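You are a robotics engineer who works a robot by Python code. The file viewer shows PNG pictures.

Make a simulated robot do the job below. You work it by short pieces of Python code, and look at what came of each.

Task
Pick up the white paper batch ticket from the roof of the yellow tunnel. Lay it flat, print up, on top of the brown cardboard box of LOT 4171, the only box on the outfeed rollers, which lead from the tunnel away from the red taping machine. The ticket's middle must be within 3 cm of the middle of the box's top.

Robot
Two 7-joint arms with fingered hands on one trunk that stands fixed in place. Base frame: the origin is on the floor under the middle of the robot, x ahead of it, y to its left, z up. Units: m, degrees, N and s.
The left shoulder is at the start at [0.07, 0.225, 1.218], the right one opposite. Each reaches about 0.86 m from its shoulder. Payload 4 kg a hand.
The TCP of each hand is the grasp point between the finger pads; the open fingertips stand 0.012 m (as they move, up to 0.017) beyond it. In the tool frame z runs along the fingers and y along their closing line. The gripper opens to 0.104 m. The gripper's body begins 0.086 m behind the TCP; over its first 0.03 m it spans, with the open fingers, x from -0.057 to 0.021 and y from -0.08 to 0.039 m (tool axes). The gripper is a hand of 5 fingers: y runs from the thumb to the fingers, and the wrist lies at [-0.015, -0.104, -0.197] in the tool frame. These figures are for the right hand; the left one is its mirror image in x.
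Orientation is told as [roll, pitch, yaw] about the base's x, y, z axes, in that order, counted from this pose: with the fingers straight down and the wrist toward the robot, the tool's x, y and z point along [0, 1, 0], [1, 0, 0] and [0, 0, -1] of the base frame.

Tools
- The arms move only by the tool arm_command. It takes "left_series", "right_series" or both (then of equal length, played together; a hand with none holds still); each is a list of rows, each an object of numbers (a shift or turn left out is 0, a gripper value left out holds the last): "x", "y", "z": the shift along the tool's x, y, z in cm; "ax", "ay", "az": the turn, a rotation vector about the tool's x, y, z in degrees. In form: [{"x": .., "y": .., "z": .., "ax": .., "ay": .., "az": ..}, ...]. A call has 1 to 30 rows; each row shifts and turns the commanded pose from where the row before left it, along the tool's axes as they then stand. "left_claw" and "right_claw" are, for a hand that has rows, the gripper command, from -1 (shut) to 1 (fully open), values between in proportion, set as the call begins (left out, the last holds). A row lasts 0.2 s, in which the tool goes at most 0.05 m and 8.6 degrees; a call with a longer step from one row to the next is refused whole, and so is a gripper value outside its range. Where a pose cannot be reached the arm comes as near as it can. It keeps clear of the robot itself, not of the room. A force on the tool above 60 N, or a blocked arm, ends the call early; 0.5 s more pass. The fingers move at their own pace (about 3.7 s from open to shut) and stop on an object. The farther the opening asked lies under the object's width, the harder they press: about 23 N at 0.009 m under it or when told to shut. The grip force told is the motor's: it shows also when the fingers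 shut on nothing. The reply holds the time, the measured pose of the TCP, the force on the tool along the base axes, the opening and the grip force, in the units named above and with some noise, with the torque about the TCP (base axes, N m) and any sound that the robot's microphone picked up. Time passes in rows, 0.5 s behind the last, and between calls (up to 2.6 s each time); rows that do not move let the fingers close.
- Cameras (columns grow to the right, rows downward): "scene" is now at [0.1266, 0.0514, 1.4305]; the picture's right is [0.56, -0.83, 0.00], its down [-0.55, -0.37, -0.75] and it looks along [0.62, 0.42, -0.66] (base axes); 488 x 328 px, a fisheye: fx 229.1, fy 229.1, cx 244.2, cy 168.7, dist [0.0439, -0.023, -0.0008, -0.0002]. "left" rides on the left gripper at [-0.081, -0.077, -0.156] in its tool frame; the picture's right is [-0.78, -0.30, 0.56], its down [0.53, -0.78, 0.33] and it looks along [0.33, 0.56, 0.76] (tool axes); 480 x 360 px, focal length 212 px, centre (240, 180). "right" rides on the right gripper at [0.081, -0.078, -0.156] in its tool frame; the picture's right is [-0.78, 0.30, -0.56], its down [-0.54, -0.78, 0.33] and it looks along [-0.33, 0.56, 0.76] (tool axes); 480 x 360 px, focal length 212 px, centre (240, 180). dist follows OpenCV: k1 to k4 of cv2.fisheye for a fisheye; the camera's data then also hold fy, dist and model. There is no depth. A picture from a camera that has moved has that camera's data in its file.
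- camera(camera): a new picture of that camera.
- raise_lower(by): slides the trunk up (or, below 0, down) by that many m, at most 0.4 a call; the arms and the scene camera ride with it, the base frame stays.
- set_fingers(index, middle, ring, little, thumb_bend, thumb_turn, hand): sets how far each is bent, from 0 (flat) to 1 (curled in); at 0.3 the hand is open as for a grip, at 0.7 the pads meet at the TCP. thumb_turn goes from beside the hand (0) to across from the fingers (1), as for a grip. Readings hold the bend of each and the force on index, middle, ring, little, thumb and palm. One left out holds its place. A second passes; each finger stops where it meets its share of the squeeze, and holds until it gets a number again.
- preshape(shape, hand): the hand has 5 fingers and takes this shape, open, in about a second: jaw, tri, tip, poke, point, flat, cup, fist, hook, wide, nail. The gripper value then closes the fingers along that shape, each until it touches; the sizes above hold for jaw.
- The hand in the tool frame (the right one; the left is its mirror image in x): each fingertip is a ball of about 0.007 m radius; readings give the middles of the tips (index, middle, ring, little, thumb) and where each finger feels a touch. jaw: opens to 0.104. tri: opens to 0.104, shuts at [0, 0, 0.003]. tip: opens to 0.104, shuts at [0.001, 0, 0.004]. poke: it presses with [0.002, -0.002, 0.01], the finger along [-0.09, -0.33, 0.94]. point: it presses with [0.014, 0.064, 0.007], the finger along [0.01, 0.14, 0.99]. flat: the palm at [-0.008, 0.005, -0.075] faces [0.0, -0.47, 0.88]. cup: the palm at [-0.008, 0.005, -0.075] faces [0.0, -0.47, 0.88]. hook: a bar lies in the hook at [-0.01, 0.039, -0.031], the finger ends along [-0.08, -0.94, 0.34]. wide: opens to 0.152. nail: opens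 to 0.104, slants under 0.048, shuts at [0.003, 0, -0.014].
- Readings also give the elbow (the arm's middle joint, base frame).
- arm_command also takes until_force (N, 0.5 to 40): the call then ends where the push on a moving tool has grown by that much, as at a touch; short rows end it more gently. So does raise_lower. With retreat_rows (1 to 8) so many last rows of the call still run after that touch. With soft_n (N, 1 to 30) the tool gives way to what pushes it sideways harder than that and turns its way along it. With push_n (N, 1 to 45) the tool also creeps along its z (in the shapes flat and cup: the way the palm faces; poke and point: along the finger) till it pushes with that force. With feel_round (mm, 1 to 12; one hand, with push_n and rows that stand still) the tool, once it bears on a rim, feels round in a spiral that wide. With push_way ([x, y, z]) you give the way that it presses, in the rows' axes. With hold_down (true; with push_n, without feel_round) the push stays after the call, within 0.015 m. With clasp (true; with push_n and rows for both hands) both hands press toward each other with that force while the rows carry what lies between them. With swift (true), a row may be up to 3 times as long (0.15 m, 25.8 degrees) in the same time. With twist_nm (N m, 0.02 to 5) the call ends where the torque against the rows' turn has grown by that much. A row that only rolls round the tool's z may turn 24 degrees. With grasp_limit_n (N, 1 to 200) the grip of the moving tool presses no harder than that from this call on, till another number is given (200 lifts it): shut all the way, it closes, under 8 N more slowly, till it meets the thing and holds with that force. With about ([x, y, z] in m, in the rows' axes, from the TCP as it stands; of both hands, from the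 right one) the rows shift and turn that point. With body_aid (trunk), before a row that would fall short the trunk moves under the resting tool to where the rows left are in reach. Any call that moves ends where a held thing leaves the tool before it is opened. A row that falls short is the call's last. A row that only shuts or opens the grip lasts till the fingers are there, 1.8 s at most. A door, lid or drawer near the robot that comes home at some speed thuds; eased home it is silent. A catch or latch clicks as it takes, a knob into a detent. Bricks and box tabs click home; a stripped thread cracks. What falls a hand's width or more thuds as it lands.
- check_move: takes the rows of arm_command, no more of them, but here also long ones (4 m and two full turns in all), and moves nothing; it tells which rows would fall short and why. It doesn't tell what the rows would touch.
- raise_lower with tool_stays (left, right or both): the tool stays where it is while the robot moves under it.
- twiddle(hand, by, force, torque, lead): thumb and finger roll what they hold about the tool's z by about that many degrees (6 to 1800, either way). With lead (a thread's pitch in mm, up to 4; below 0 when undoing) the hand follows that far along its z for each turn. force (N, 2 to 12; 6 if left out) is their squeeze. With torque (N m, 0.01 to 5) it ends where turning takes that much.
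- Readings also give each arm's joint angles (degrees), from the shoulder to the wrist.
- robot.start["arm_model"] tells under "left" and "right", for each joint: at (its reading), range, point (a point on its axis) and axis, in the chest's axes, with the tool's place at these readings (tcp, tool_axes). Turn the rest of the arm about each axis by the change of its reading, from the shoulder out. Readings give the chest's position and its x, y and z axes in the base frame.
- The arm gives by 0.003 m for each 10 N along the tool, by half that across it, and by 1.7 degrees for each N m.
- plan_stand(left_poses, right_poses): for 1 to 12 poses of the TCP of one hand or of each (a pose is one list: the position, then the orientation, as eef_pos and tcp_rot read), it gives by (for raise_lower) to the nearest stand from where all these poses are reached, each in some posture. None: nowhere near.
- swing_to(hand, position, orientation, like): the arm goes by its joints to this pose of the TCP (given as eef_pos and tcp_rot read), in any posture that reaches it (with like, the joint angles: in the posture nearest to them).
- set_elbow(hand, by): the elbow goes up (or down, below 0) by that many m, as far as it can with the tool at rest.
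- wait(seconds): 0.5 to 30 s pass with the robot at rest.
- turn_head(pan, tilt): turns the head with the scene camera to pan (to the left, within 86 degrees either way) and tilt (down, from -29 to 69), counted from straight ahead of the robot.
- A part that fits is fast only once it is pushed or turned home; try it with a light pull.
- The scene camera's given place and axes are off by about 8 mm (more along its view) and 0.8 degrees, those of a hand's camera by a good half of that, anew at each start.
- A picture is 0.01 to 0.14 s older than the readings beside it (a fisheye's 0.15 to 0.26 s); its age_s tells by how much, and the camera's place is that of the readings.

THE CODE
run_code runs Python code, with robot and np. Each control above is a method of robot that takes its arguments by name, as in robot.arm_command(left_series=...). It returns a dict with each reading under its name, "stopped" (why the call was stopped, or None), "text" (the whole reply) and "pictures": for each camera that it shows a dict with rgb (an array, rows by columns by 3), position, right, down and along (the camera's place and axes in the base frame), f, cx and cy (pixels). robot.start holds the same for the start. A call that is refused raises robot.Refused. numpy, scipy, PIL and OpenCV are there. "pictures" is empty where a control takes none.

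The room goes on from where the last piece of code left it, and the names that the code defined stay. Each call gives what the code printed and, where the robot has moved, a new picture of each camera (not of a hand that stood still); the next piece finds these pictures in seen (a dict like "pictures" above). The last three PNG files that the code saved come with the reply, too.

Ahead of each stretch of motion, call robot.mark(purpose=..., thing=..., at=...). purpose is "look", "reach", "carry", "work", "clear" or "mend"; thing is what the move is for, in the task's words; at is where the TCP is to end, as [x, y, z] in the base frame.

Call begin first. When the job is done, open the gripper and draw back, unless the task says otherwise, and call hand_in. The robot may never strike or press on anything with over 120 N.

Request:
begin()

```text
The code runs in /workdir/runs/start0.
t: 0.0
left_eef_pos: [0.3786, 0.4954, 1.3038]
left_tcp_rot: [0.0, 0.0, 0.1]
left_ft_force: [0.1, -1.1, 0.0]
left_ft_torque: [-0.02, 0.02, 0.01]
left_width: 0.1039
left_grasp_force: 0.0
left_shape: jaw
left_bend: [0.3, 0.3, 0.3, 0.3, 0.3, 0.97]
left_finger forces: [0.0, 0.0, 0.1, 0.0, 0.0, 0.1]
left_fingertips: [[-0.0062, 0.0587, 0.003], [0.0109, 0.0593, 0.0039], [0.0279, 0.0602, 0.0002], [0.0438, 0.0575, -0.0196], [-0.0004, -0.059, 0.0016]]
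left_joint angles: [-3.4, 94.4, 55.6, 97.9, 95.6, -104.5, 12.0]
left_elbow: [0.0837, 0.5512, 1.2583]
right_eef_pos: [0.5279, 0.0707, 1.3097]
right_tcp_rot: [0.0, 0.0, -0.1]
right_ft_force: [0.2, -0.3, 0.2]
right_ft_torque: [-0.01, 0.0, 0.0]
right_width: 0.1035
right_grasp_force: 0.0
right_shape: jaw
right_bend: [0.3, 0.3, 0.3, 0.3, 0.3, 0.97]
right_finger forces: [0.0, 0.1, 0.1, 0.0, 0.0, 0.0]
right_fingertips: [[0.0057, 0.0581, 0.0036], [-0.0108, 0.0596, 0.0039], [-0.029, 0.059, 0.0002], [-0.0421, 0.0571, -0.0189], [-0.0004, -0.0592, 0.0026]]
right_joint angles: [123.7, 3.9, -82.1, 74.1, -95.2, 96.4, -110.3]
right_elbow: [0.3414, -0.2278, 1.4077]
trunk travel left (down, up): [-0.713, 0.227]
chest position: [0.0006, -0.0005, 1.2176]
chest axes: [[1.0, 0.0004, -0.0002], [-0.0004, 1.0, -0.0002], [0.0002, 0.0002, 1.0]]
head pan, tilt: [33.7, 41.3]
at 0 s; pictures: scene, right, left
```

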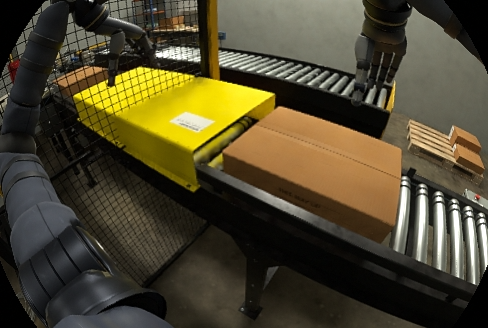

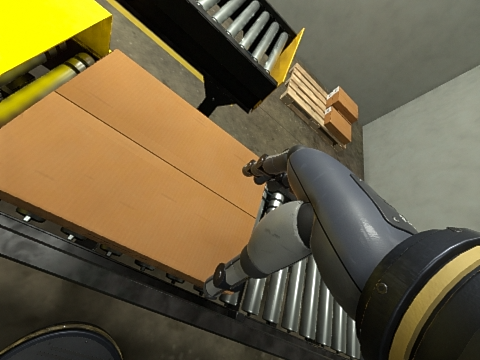

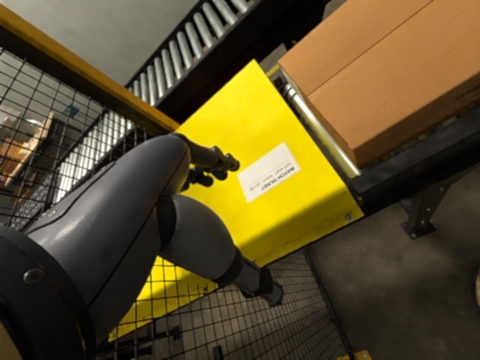

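```python
import cv2, json
from PIL import Image
S=robot.start
print(S.keys())
for k,p in S['pictures'].items():
    print(k,{a:(b if a!='rgb' else b.shape) for a,b in p.items()})
    Image.fromarray(p['rgb']).resize((p['rgb'].shape[1]*3,p['rgb'].shape[0]*3),Image.LANCZOS).save(f'{k}0.png')
print(S['arm_model'])
print([m for m in dir(robot) if not m.startswith('_')])
```

```text
dict_keys(['stopped', 'text', 't', 'left_eef_pos', 'left_tcp_rot', 'left_ft_force', 'left_ft_torque', 'left_width', 'left_grasp_force', 'left_shape', 'left_bend', 'left_finger forces', 'left_fingertips', 'left_joint angles', 'left_elbow', 'right_eef_pos', 'right_tcp_rot', 'right_ft_force', 'right_ft_torque', 'right_width', 'right_grasp_force', 'right_shape', 'right_bend', 'right_finger forces', 'right_fingertips', 'right_joint angles', 'right_elbow', 'trunk travel left (down, up)', 'chest position', 'chest axes', 'head pan, tilt', 'pictures', 'arm_model'])
scene {'position': array([0.1266, 0.0514, 1.4305]), 'right': array([ 5.556e-01, -8.315e-01,  1.000e-04]), 'down': array([-0.5492, -0.3671, -0.7507]), 'along': array([ 0.6243,  0.417 , -0.6606]), 'f': 229.1, 'cx': 244.2, 'cy': 168.7, 'fy': 229.1, 'dist': array([ 0.0439, -0.023 , -0.0008, -0.0002]), 'model': 'fisheye', 'age_s': 0.16, 'rgb': (328, 488, 3)}
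right {'position': array([0.4509, 0.1524, 1.4638]), 'right': array([ 0.2957, -0.7766,  0.5564]), 'down': array([-0.7768, -0.5345, -0.3331]), 'along': array([ 0.5561, -0.3336, -0.7612]), 'f': 212.1, 'cx': 240.0, 'cy': 180.0, 'age_s': 0.048, 'rgb': (360, 480, 3)}
left {'position': array([0.3003, 0.4141, 1.459 ]), 'right': array([-0.2962, -0.7761, -0.5567]), 'down': array([-0.7763,  0.5352, -0.3332]), 'along': array([ 0.5565,  0.3334, -0.761 ]), 'f': 212.1, 'cx': 240.0, 'cy': 180.0, 'age_s': 0.039, 'rgb': (360, 480, 3)}
{'left': {'at': [-3.37, 94.45, 55.6, 97.94, 95.6, -104.48, 11.96], 'range': [[-66.0, 170.0], [-23.0, 147.0], [-147.0, 147.0], [2.0, 144.0], [-164.0, 164.0], [-115.0, 115.0], [-172.0, 172.0]], 'point': [[0.0698, 0.1547, 0.0001], [0.0698, 0.2247, 0.0001], [0.0703, 0.3234, 0.0078], [0.0836, 0.5524, 0.0415], [0.1454, 0.552, 0.1216], [0.2731, 0.5096, 0.2839], [0.3062, 0.5096, 0.2399]], 'axis': [[0.0, -1.0, -0.0002], [0.9983, 0.0, -0.0586], [-0.0045, -0.997, -0.0777], [0.7906, 0.044, -0.6107], [-0.6058, 0.2013, -0.7697], [-0.1659, -0.9782, -0.1253], [-0.602, -0.0002, 0.7985]], 'slides': [False, False, False, False, False, False, False], 'tcp': [0.3776, 0.4946, 0.0866], 'tool_axes': [[0.0004, 1.0, 0.0005], [1.0, -0.0004, 0.0002], [0.0002, 0.0005, -1.0]]}, 'right': {'at': [123.74, 3.94, -82.15, 74.07, -95.25, 96.43, -110.29], 'range': [[-66.0, 170.0], [-23.0, 147.0], [-147.0, 147.0], [2.0, 144.0], [-164.0, 164.0], [-115.0, 115.0], [-172.0, 172.0]], 'point': [[0.0698, -0.1553, 0.0], [0.0698, -0.2253, 0.0], [0.1519, -0.2321, 0.0549], [0.3432, -0.2283, 0.186], [0.38, -0.1426, 0.2254], [0.424, 0.0537, 0.2882], [0.4571, 0.0537, 0.2442]], 'axis': [[0.0, -1.0, -0.0002], [0.5556, 0.0002, -0.8314], [0.8295, -0.0689, 0.5543], [-0.5582, -0.1365, 0.8184], [0.2091, 0.9314, 0.298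], [-0.7485, 0.3485, -0.5642], [0.6019, 0.0001, -0.7985]], 'slides': [False, False, False, False, False, False, False], 'tcp': [0.5285, 0.0688, 0.091], 'tool_axes': [[0.0015, 1.0, 0.0013], [1.0, -0.0015, 0.0002], [0.0002, 0.0013, -1.0]]}}
['Refused', 'start']
at 0 s; pictures: scene0.png, right0.png, left0.png
```

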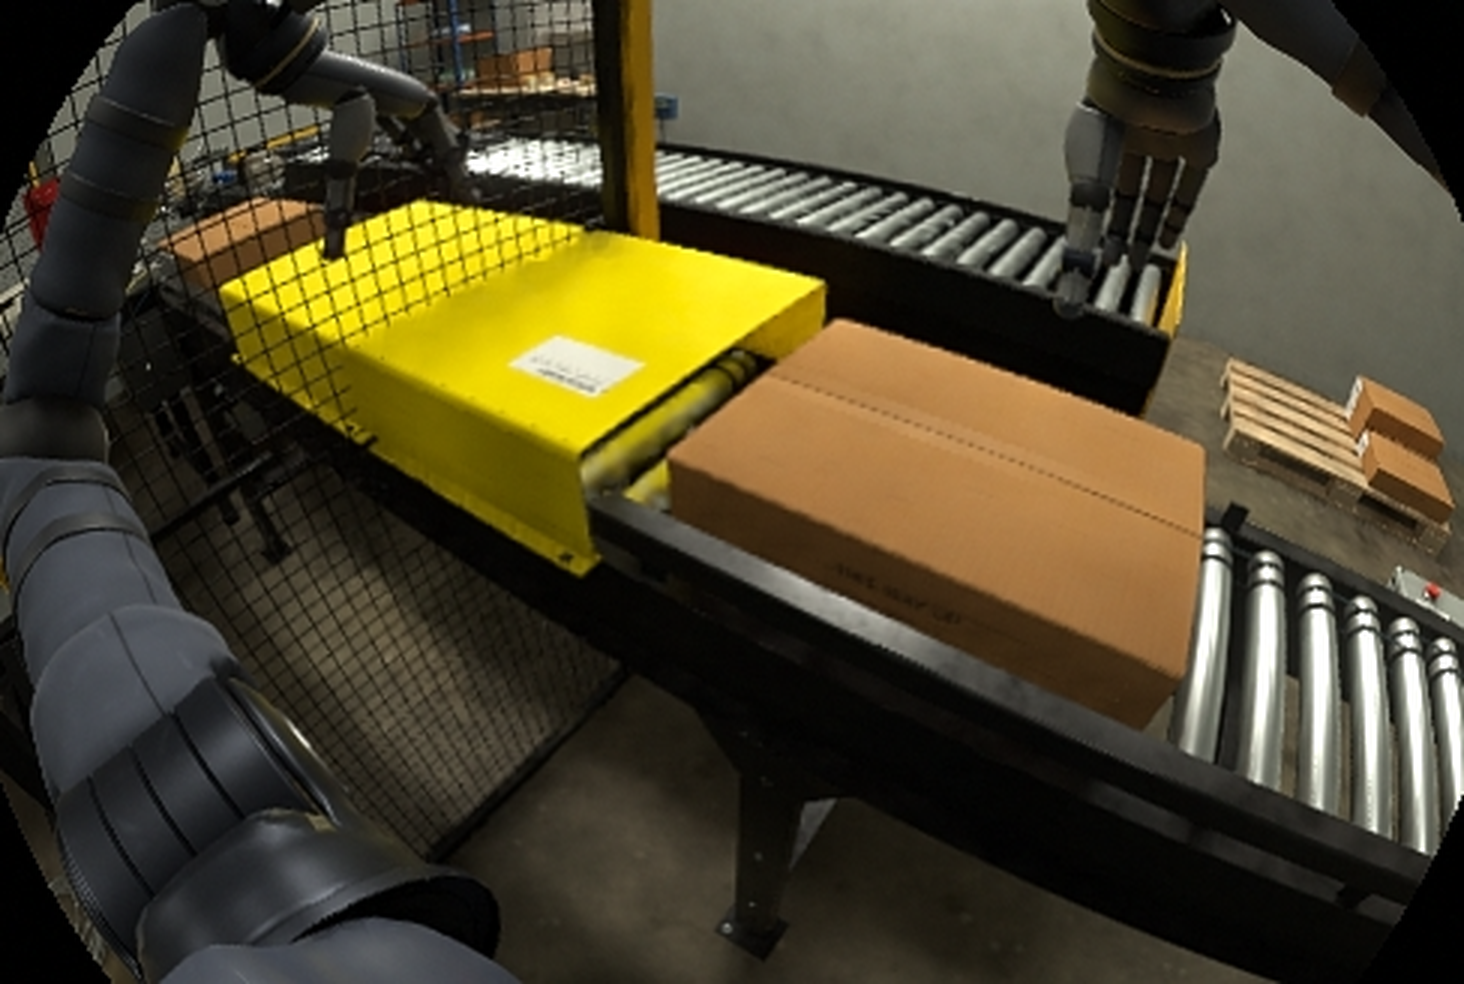

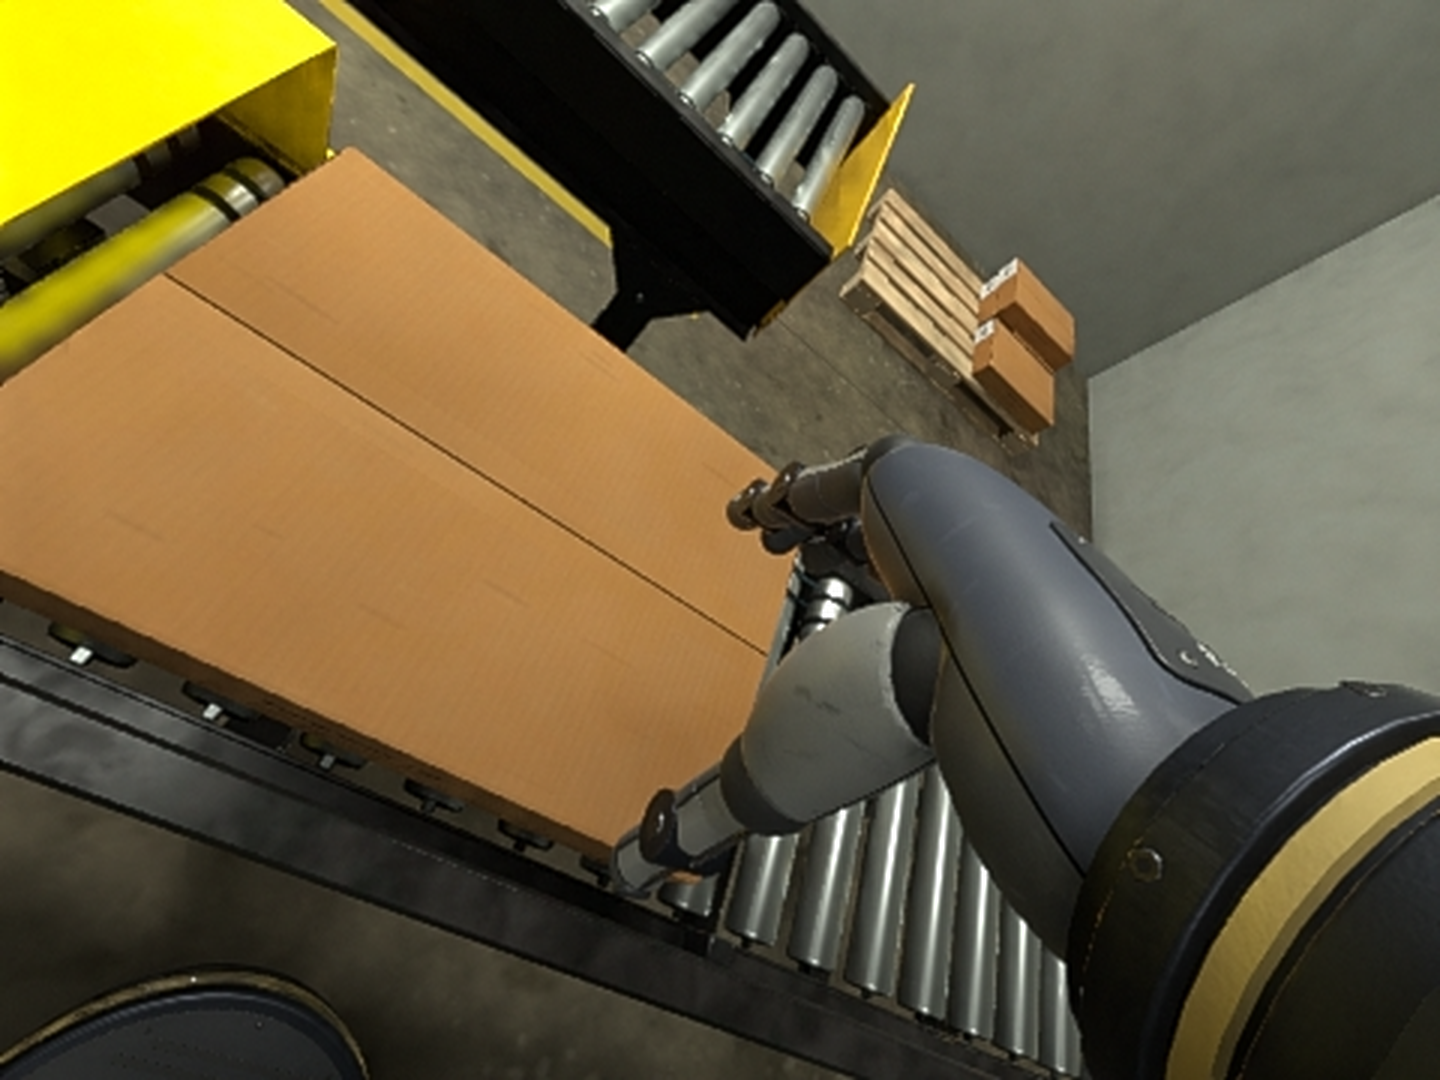

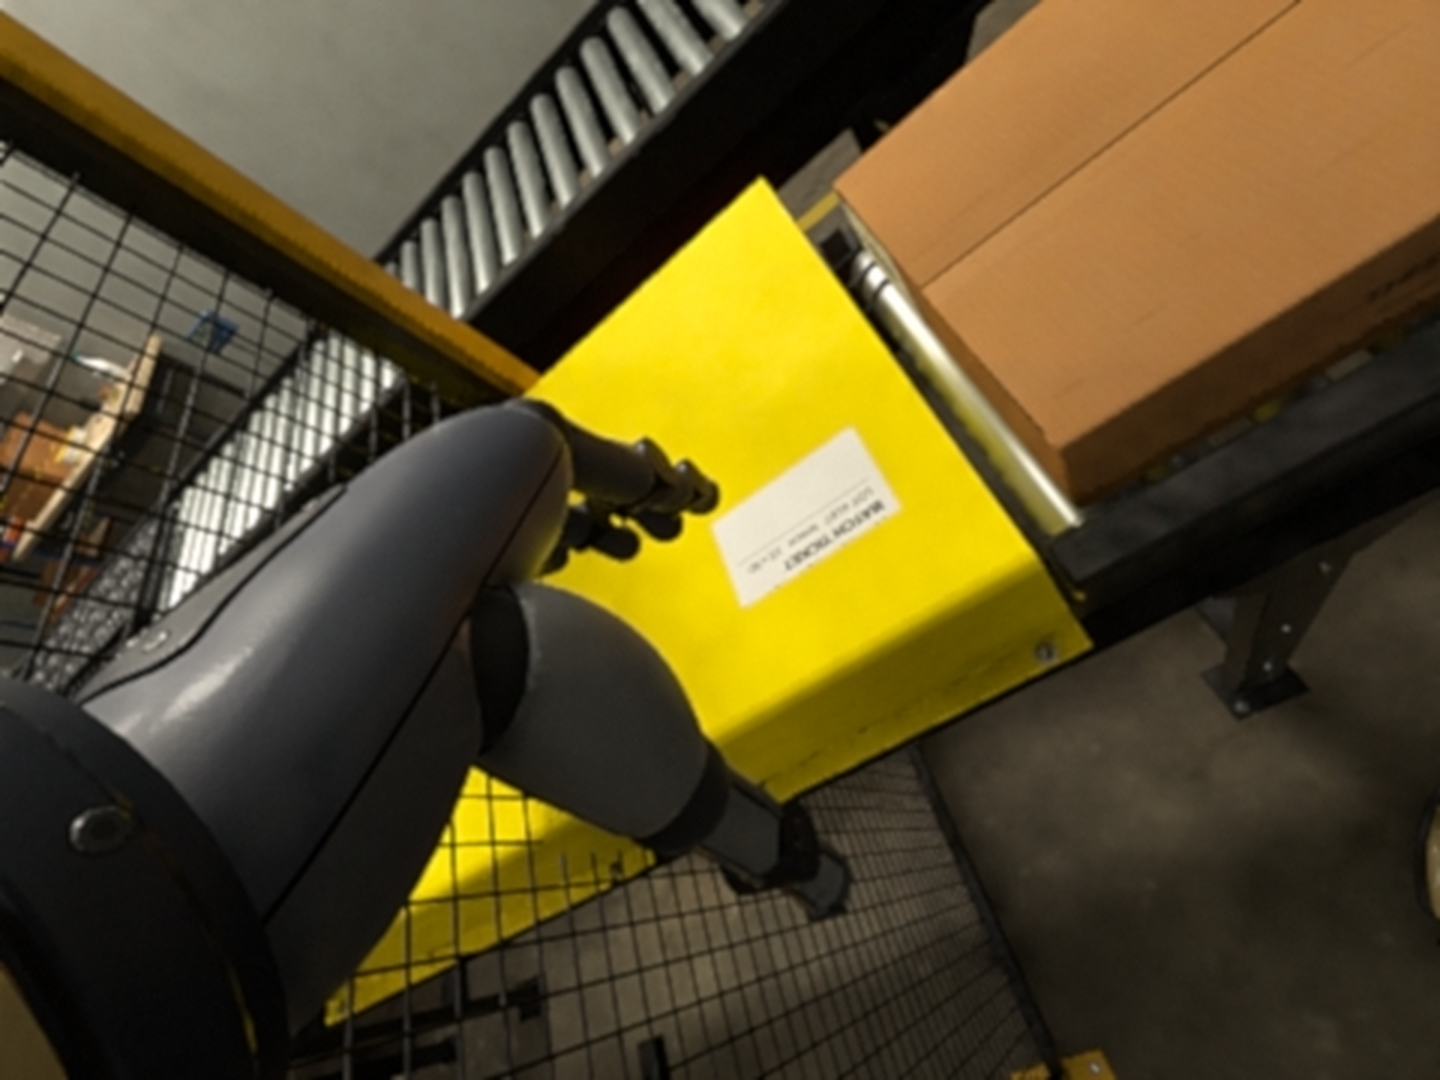

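```python
from scipy.spatial.transform import Rotation as Rot
def ray(p,u,v):
    if p.get('model')=='fisheye':
        K=np.array([[p['f'],0,p['cx']],[0,p['fy'],p['cy']],[0,0,1]])
        x,y=cv2.fisheye.undistortPoints(np.array([[[u,v]]],float),K,np.array(p['dist']))[0,0]
    else:
        x,y=(u-p['cx'])/p['f'],(v-p['cy'])/p['f']
    d=x*np.array(p['right'])+y*np.array(p['down'])+np.array(p['along'])
    return np.array(p['position']),d/np.linalg.norm(d)
def proj(p,X):
    d=np.array(X)-np.array(p['position'])
    c=np.array([d@p['right'],d@p['down'],d@p['along']])
    if p.get('model')=='fisheye':
        r=np.hypot(c[0],c[1]); th=np.arctan2(r,c[2]); k=p['dist']
        td=th*(1+k[0]*th**2+k[1]*th**4+k[2]*th**6+k[3]*th**8)
        return np.array([p['cx']+p['f']*td*c[0]/r,p['cy']+p['fy']*td*c[1]/r])
    return np.array([p['cx']+p['f']*c[0]/c[2],p['cy']+p['f']*c[1]/c[2]])
def tri(rs):
    A=np.zeros((3,3));b=np.zeros(3)
    for o,d in rs:
        M=np.eye(3)-np.outer(d,d);A+=M;b+=M@o
    X=np.linalg.solve(A,b)
    return X,[round(float(np.linalg.norm(np.cross(X-o,d))),4) for o,d in rs]
def onz(p,u,v,z):
    o,d=ray(p,u,v);return o+d*(z-o[2])/d[2]
np.set_printoptions(precision=4,suppress=True)
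P0=S['pictures']
def r3(k,u,v): return ray(P0[k],(u+.5)/3-.5,(v+.5)/3-.5)
pts={'tNL':dict(scene=(507,364),left=(743,607)),'tFL':dict(scene=(556,336),left=(710,524)),'tFR':dict(scene=(646,364),left=(852,427)),'tNR':dict(scene=(593,396),left=(903,507)),
'roofNR':dict(scene=(582,453),left=(1037,560)),'roofFR':dict(scene=(826,281),left=(763,177),right=(336,45)),
'boxNL':dict(scene=(668,458),left=(1061,448)),'boxFL':dict(scene=(838,319),left=(833,187),right=(352,147)),
'seamL':dict(scene=(768,373),left=(922,289),right=(163,273))}
for n,d in pts.items(): print(n,*tri([r3(k,*uv) for k,uv in d.items()]))
def crop(p,box,s,name):
    im=Image.fromarray(p['rgb']).crop(box); im=im.resize((im.width*s,im.height*s),Image.BICUBIC); im.save(name)
crop(P0['scene'],(150,90,290,190),9,'a.png'); crop(P0['left'],(220,120,370,230),9,'b.png')
```

```text
tNL [0.5014 0.5756 1.0984] [0.0048, 0.0048]
tFL [0.575  0.5766 1.0988] [0.0067, 0.0067]
tFR [0.574  0.4498 1.1   ] [0.0047, 0.0047]
tNR [0.4974 0.4484 1.1036] [0.0048, 0.0048]
roofNR [0.4314 0.4027 1.0969] [0.0025, 0.0025]
roofFR [0.8809 0.4021 1.0943] [0.0106, 0.0051, 0.0067]
boxNL [0.4886 0.3561 1.0771] [0.0051, 0.0051]
boxFL [0.834  0.3589 1.0706] [0.0113, 0.0044, 0.0075]
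seamL [0.6664 0.3582 1.073 ] [0.0095, 0.004, 0.0059]
at 0 s; pictures: a.png, b.png
```

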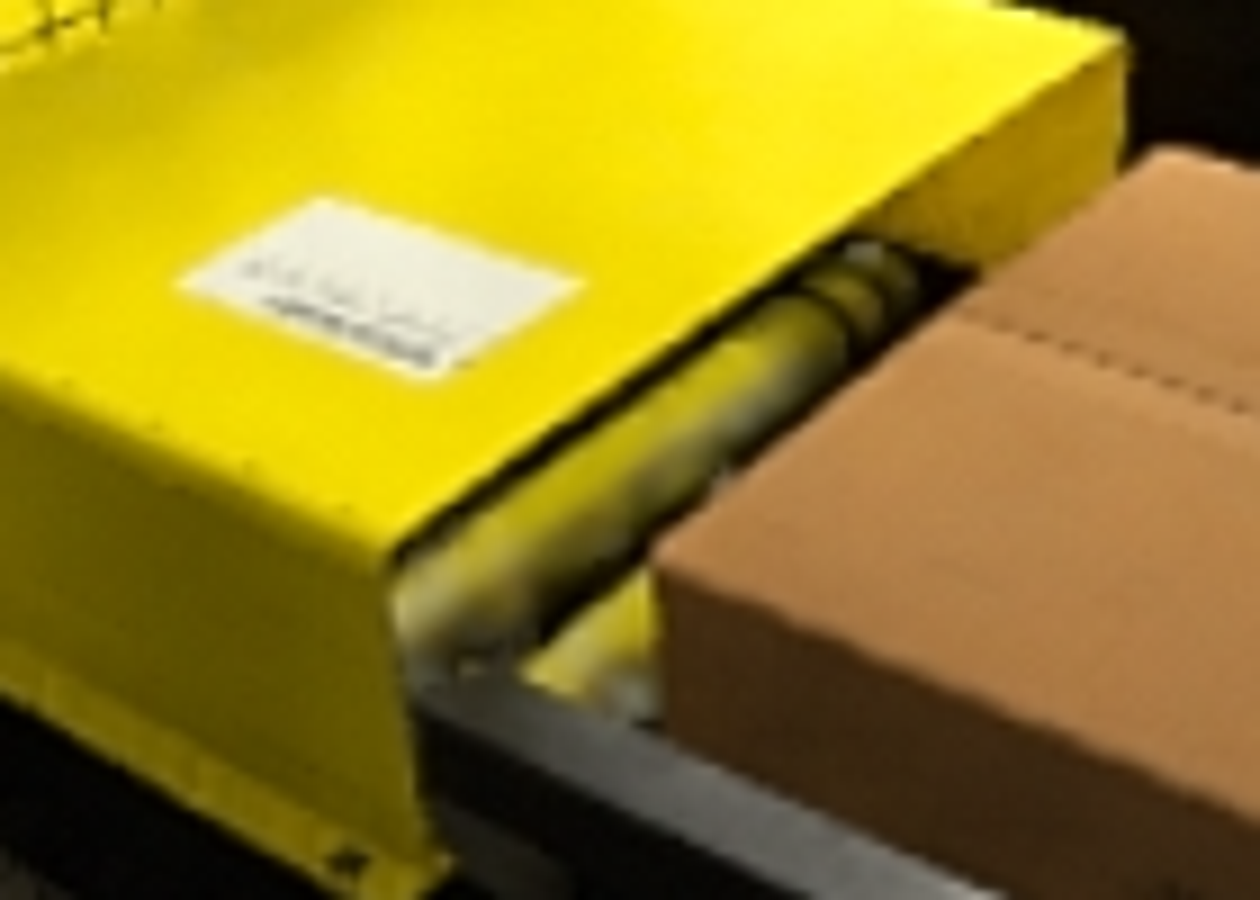

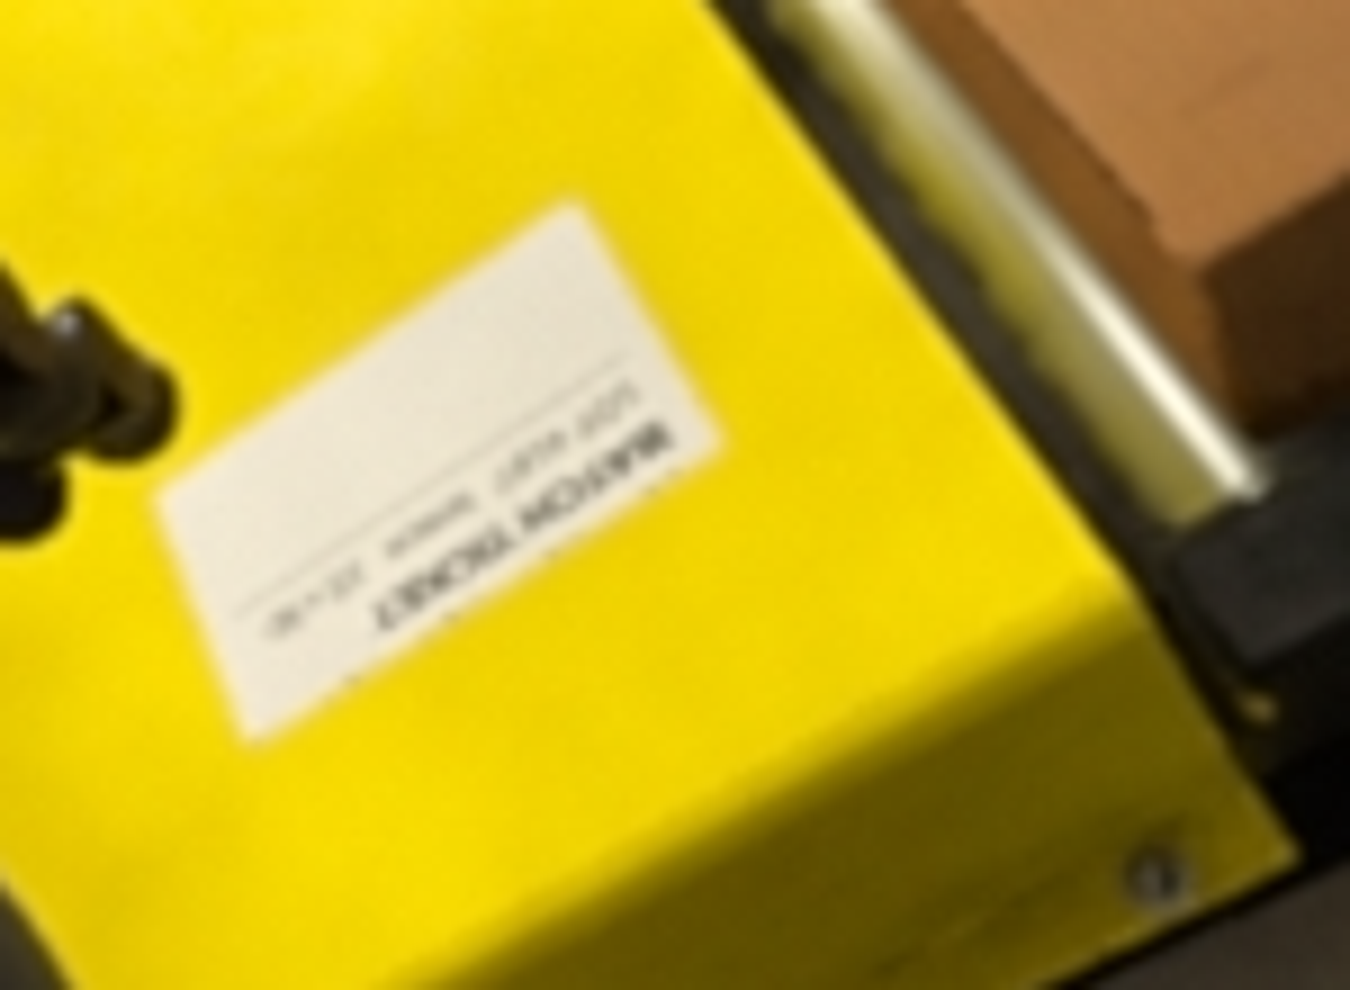

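```python
def avg(cam,n=6):
    ps=[robot.camera(camera=cam)['pictures'][cam] for _ in range(n)]
    p=dict(ps[-1]); p['rgbf']=np.mean([q['rgb'].astype(float) for q in ps],0); p['rgb']=p['rgbf'].round().astype(np.uint8)
    for k in ('position','right','down','along'): p[k]=np.mean([q[k] for q in ps],0)
    return p
A0={c:avg(c) for c in ('scene','left','right')}
for c in A0: print(c,A0[c]['position'],A0[c]['along'])
def z3(k,u,v,z): return onz(P0[k],(u+.5)/3-.5,(v+.5)/3-.5,z)
print('fence on roof',z3('scene',345,345,1.098),z3('scene',590,232,1.098))
print('fence floor',z3('scene',430,860,0.1),z3('scene',625,670,0.1),z3('left',915,745,0.1),z3('left',1050,1050,0.1))
print('box',[z3('scene',*uv,1.074) for uv in [(668,458),(838,319),(1205,447),(1180,678)]])
from scipy.ndimage import map_coordinates
def projN(p,X):
    d=X-np.array(p['position'])
    c=np.stack([d@p['right'],d@p['down'],d@p['along']],-1)
    if p.get('model')=='fisheye':
        r=np.hypot(c[...,0],c[...,1]); th=np.arctan2(r,c[...,2]); k=p['dist']
        td=th*(1+k[0]*th**2+k[1]*th**4+k[2]*th**6+k[3]*th**8)
        return np.stack([p['cx']+p['f']*td*c[...,0]/r,p['cy']+p['fy']*td*c[...,1]/r],-1)
    return np.stack([p['cx']+p['f']*c[...,0]/c[...,2],p['cy']+p['f']*c[...,1]/c[...,2]],-1)
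def ortho(p,z,xr,yr,res,name=None,grid=0.05):
    xs=np.arange(xr[1],xr[0],-res); ys=np.arange(yr[1],yr[0],-res)
    X=np.stack([*np.meshgrid(xs,ys,indexing='ij'),np.full((len(xs),len(ys)),z)],-1)
    uv=projN(p,X).astype(np.float32)
    im=cv2.remap(p['rgb'],uv[...,0],uv[...,1],cv2.INTER_CUBIC)
    for x in np.arange(np.ceil(xr[0]/grid)*grid,xr[1],grid):
        r=int(round((xr[1]-x)/res)); im[r:r+1,::4]=(0,120,255); cv2.putText(im,f'{x:.2f}',(2,r-2),0,0.4,(0,120,255),1)
    for y in np.arange(np.ceil(yr[0]/grid)*grid,yr[1],grid):
        c=int(round((yr[1]-y)/res)); im[::4,c:c+1]=(0,120,255); cv2.putText(im,f'{y:.2f}',(c+2,12),0,0.4,(0,120,255),1)
    if name: Image.fromarray(im).save(name)
    return im
Image.fromarray(np.hstack([ortho(A0[c],1.098,(0.35,0.92),(0.33,0.85),0.0007) for c in ('scene','left')])).save('a.png')
Image.fromarray(np.hstack([ortho(A0[c],1.074,(0.42,0.92),(-0.2,0.42),0.001) for c in ('scene','left','right')])).save('b.png')
crop(A0['scene'],(170,130,230,200),14,'c.png')
```

```text
scene [0.1266 0.0514 1.4305] [ 0.6243  0.417  -0.6606]
left [0.3003 0.4141 1.459 ] [ 0.5565  0.3334 -0.761 ]
right [0.4509 0.1524 1.4638] [ 0.5561 -0.3336 -0.7612]
fence on roof [0.4267 0.8054 1.098 ] [0.8434 0.7912 1.098 ]
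fence floor [0.1395 0.8012 0.1   ] [0.7597 0.7814 0.1   ] [0.5849 0.7656 0.1   ] [0.0754 0.7863 0.1   ]
box [array([0.4853, 0.3587, 1.074 ]), array([0.814 , 0.3613, 1.074 ]), array([ 0.8152, -0.0792,  1.074 ]), array([ 0.4863, -0.0801,  1.074 ])]
at 0 s; pictures: a.png, b.png, c.png
```

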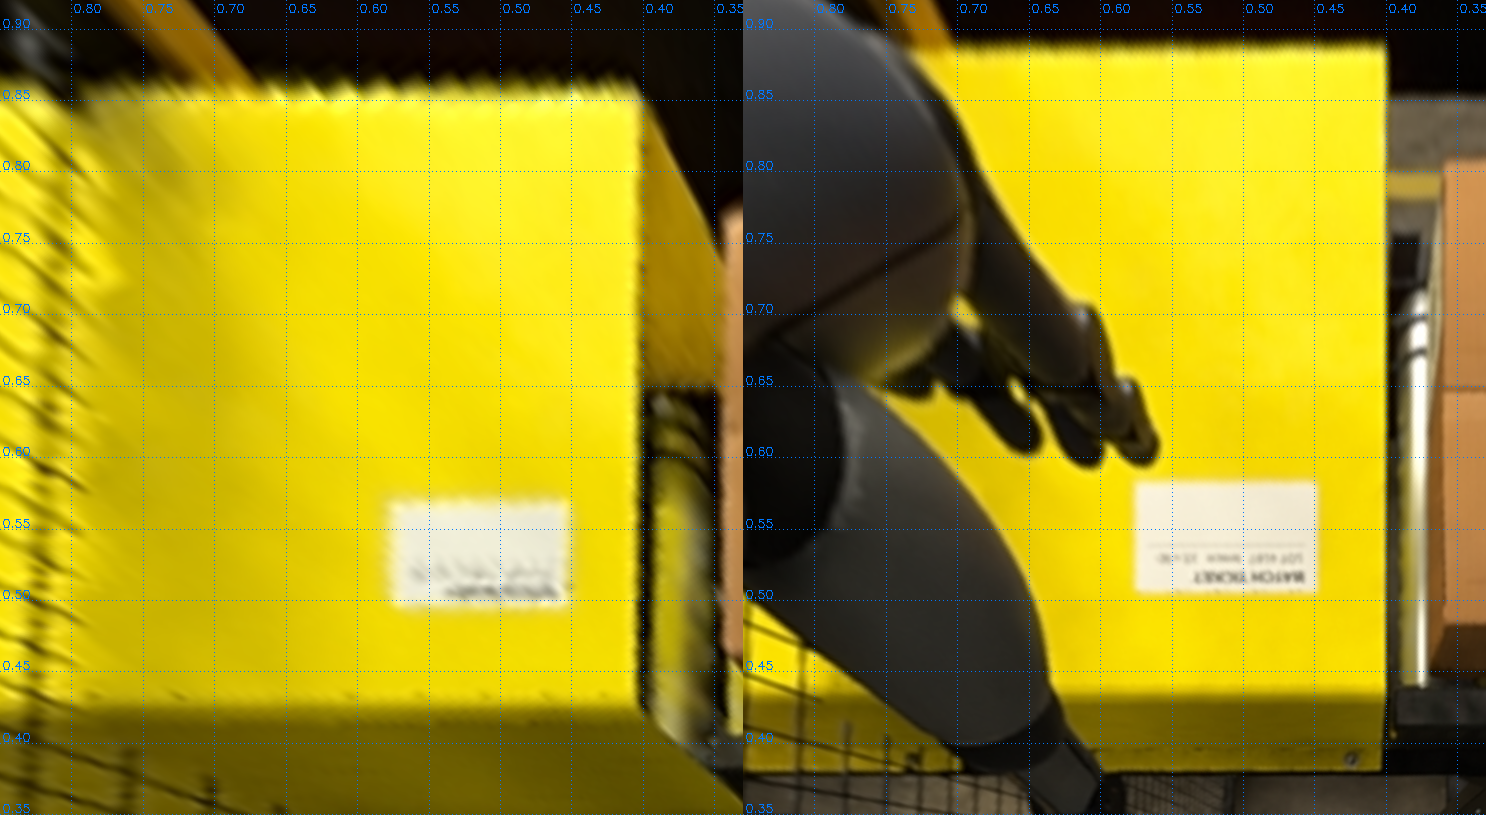

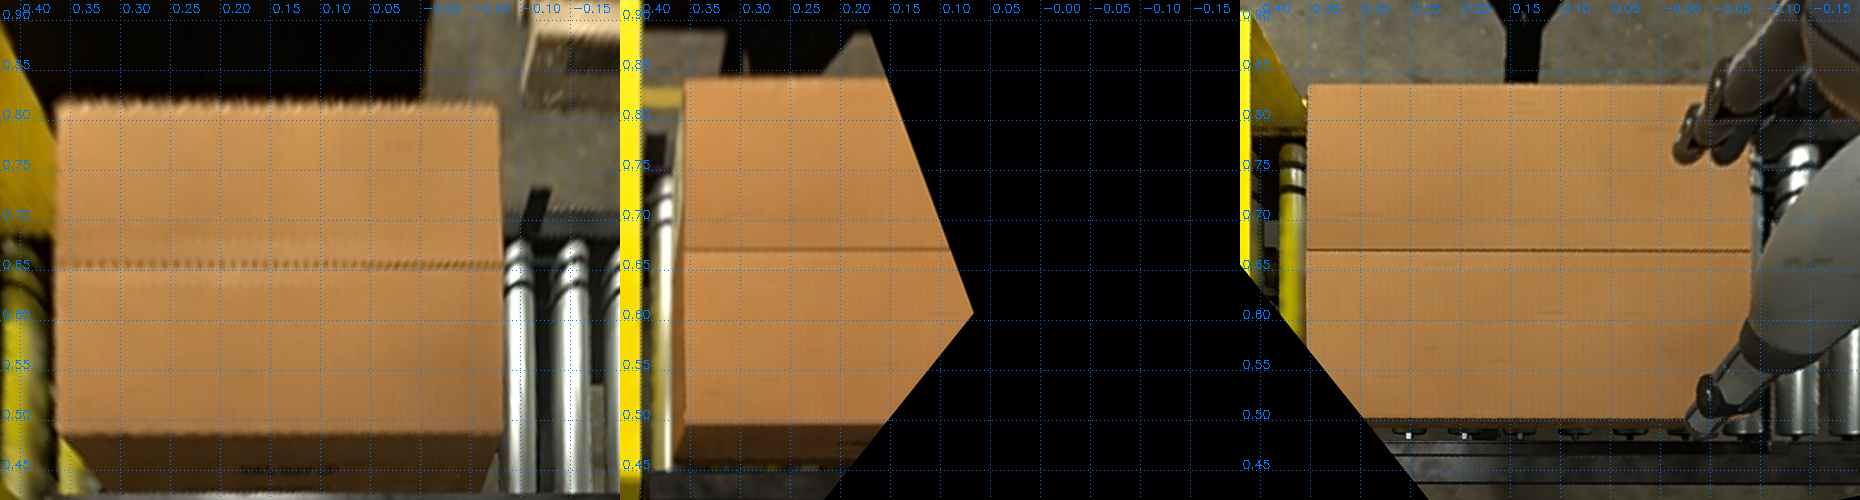

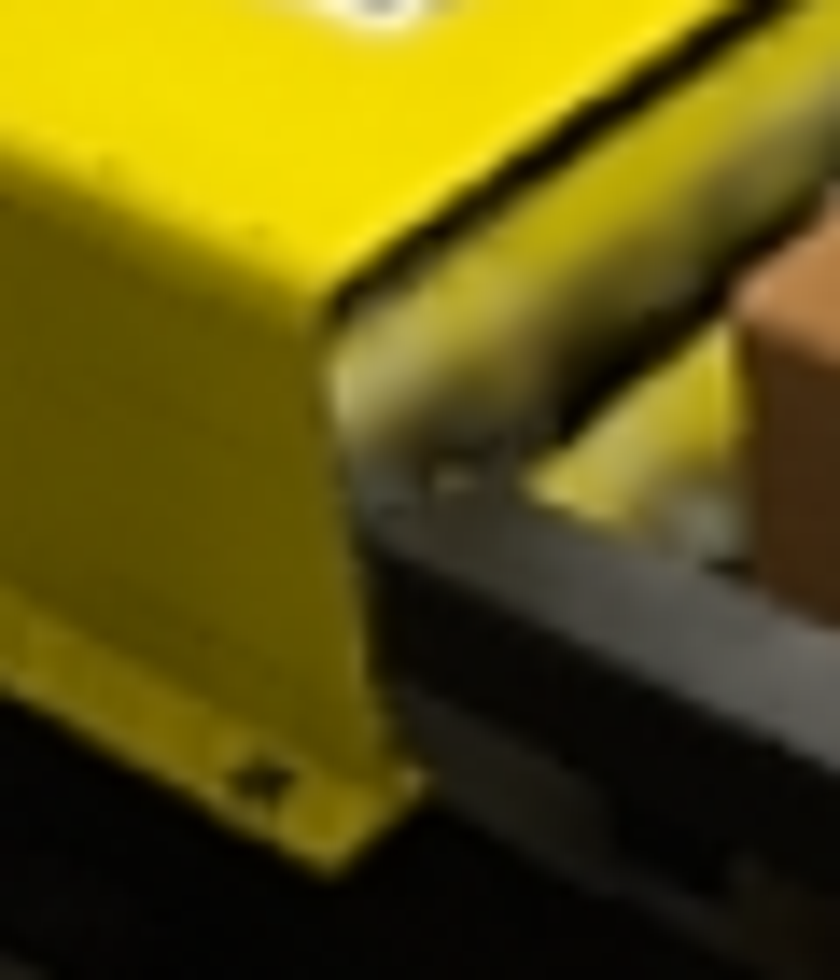

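```python
from scipy.spatial.transform import Slerp
R0=np.array([[0,1,0],[1,0,0],[0,0,-1.]]).T
def RM(rpy): return Rot.from_euler('xyz',rpy,degrees=True).as_matrix()@R0
def TH(th,yaw=0): return RM([0,-th,yaw])
def pose(r,h='left'): return np.array(r[h+'_eef_pos']),RM(r[h+'_tcp_rot'])
def rows(start,poses):
    p,R=start; out=[]
    for q,Q in poses:
        d=R.T@(np.array(q)-p)*100; a=Rot.from_matrix(R.T@Q).as_rotvec(degrees=True)
        out.append(dict(zip(('x','y','z','ax','ay','az'),map(float,np.r_[d,a])))); p,R=np.array(q),Q
    return out
def show(r,h='left'):
    print('stopped',r['stopped'],'t',r['t'])
    for k in r:
        if k.startswith(h) : print(' ',k,r[k])
tip=np.array([0.0024,0.059,0.0035])
def at_tip(X,R): return np.array(X)-R@tip,R
seq=[at_tip([0.543,0.512,1.13],TH(-6)),at_tip([0.543,0.512,1.105],TH(-6)),at_tip([0.51,0.512,1.105],TH(0)),at_tip([0.445,0.512,1.105],TH(40)),
     ([0.42,0.51,1.11],TH(60)),([0.45,0.5,1.19],TH(60)),([0.63,0.133,1.16],TH(40)),([0.63,0.133,1.10],TH(30)),([0.63,0.133,1.09],TH(0))]
for n in (1,4,5,7,9):
    print(n,robot.check_move(left_series=rows(pose(S),seq[:n]))['text'])
```

```text
1 every row is in reach
left fingertips at the last pose, as now bent (base frame): [[0.541, 0.503, 1.131], [0.542, 0.52, 1.13], [0.544, 0.537, 1.134], [0.543, 0.552, 1.153], [0.425, 0.509, 1.145]]
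4 every row is in reach
left fingertips at the last pose, as now bent (base frame): [[0.443, 0.503, 1.105], [0.445, 0.52, 1.105], [0.443, 0.537, 1.109], [0.428, 0.552, 1.122], [0.353, 0.509, 1.031]]
5 every row is in reach
left fingertips at the last pose, as now bent (base frame): [[0.451, 0.503, 1.159], [0.452, 0.52, 1.16], [0.449, 0.537, 1.163], [0.431, 0.552, 1.17], [0.392, 0.51, 1.059]]
7 every row is in reach
left fingertips at the last pose, as now bent (base frame): [[0.675, 0.126, 1.196], [0.676, 0.143, 1.195], [0.675, 0.16, 1.199], [0.66, 0.175, 1.212], [0.585, 0.132, 1.121]]
9 every row is in reach
left fingertips at the last pose, as now bent (base frame): [[0.687, 0.126, 1.088], [0.688, 0.143, 1.087], [0.689, 0.16, 1.091], [0.686, 0.175, 1.11], [0.57, 0.132, 1.089]]
at 0 s; pictures: scene
```

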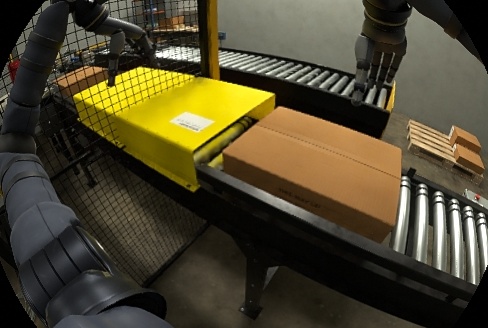

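```python
def ease(n): 
    t=np.arange(1,n+1)/n; return t*t*(3-2*t)
def line(a,b,n,s=None):
    s=ease(n) if s is None else s
    sl=Slerp([0,1],Rot.from_matrix([a[1],b[1]]))
    return [(np.array(a[0])+(np.array(b[0])-a[0])*u,sl(u).as_matrix()) for u in s]
goal=at_tip([0.543,0.512,1.132],TH(-5))
robot.mark(purpose='reach',thing='white paper batch ticket',at=[float(v) for v in at_tip([0.543,0.512,1.106],TH(-5))[0]])
r=robot.arm_command(left_series=rows(pose(S),line(pose(S),goal,8)))
show(r)
A1={c:avg(c,4) for c in ('scene','left')}
crop(A1['left'],(0,0,480,360),3,'a.png'); crop(A1['scene'],(80,30,300,190),6,'b.png')
ortho(A1['left'],1.098,(0.38,0.65),(0.36,0.66),0.0003,'c.png',grid=0.02);
```

```text
stopped None t 2.1
  left_eef_pos [0.4843, 0.508, 1.141]
  left_tcp_rot [-0.3, 4.9, -0.2]
  left_ft_force [0.0, -0.1, -0.2]
  left_ft_torque [-0.02, 0.02, -0.01]
  left_width 0.1038
  left_grasp_force 0.1
  left_shape jaw
  left_bend [0.3, 0.3, 0.3, 0.3, 0.3, 0.97]
  left_finger forces [0.0, 0.1, 0.0, 0.0, 0.1, 0.0]
  left_fingertips [[-0.0062, 0.0587, 0.003], [0.0109, 0.0593, 0.0039], [0.0279, 0.0602, 0.0002], [0.0438, 0.0575, -0.0196], [-0.0004, -0.059, 0.0016]]
  left_joint angles [-20.3, 96.2, 37.4, 95.1, 92.8, -74.6, 9.0]
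  left_elbow [0.1003, 0.5514, 1.2564]
  left joints allow a turn about the tool's z of [100.0, -160.0]
at 2 s; pictures: scene, left, a.png, b.png, c.png
```

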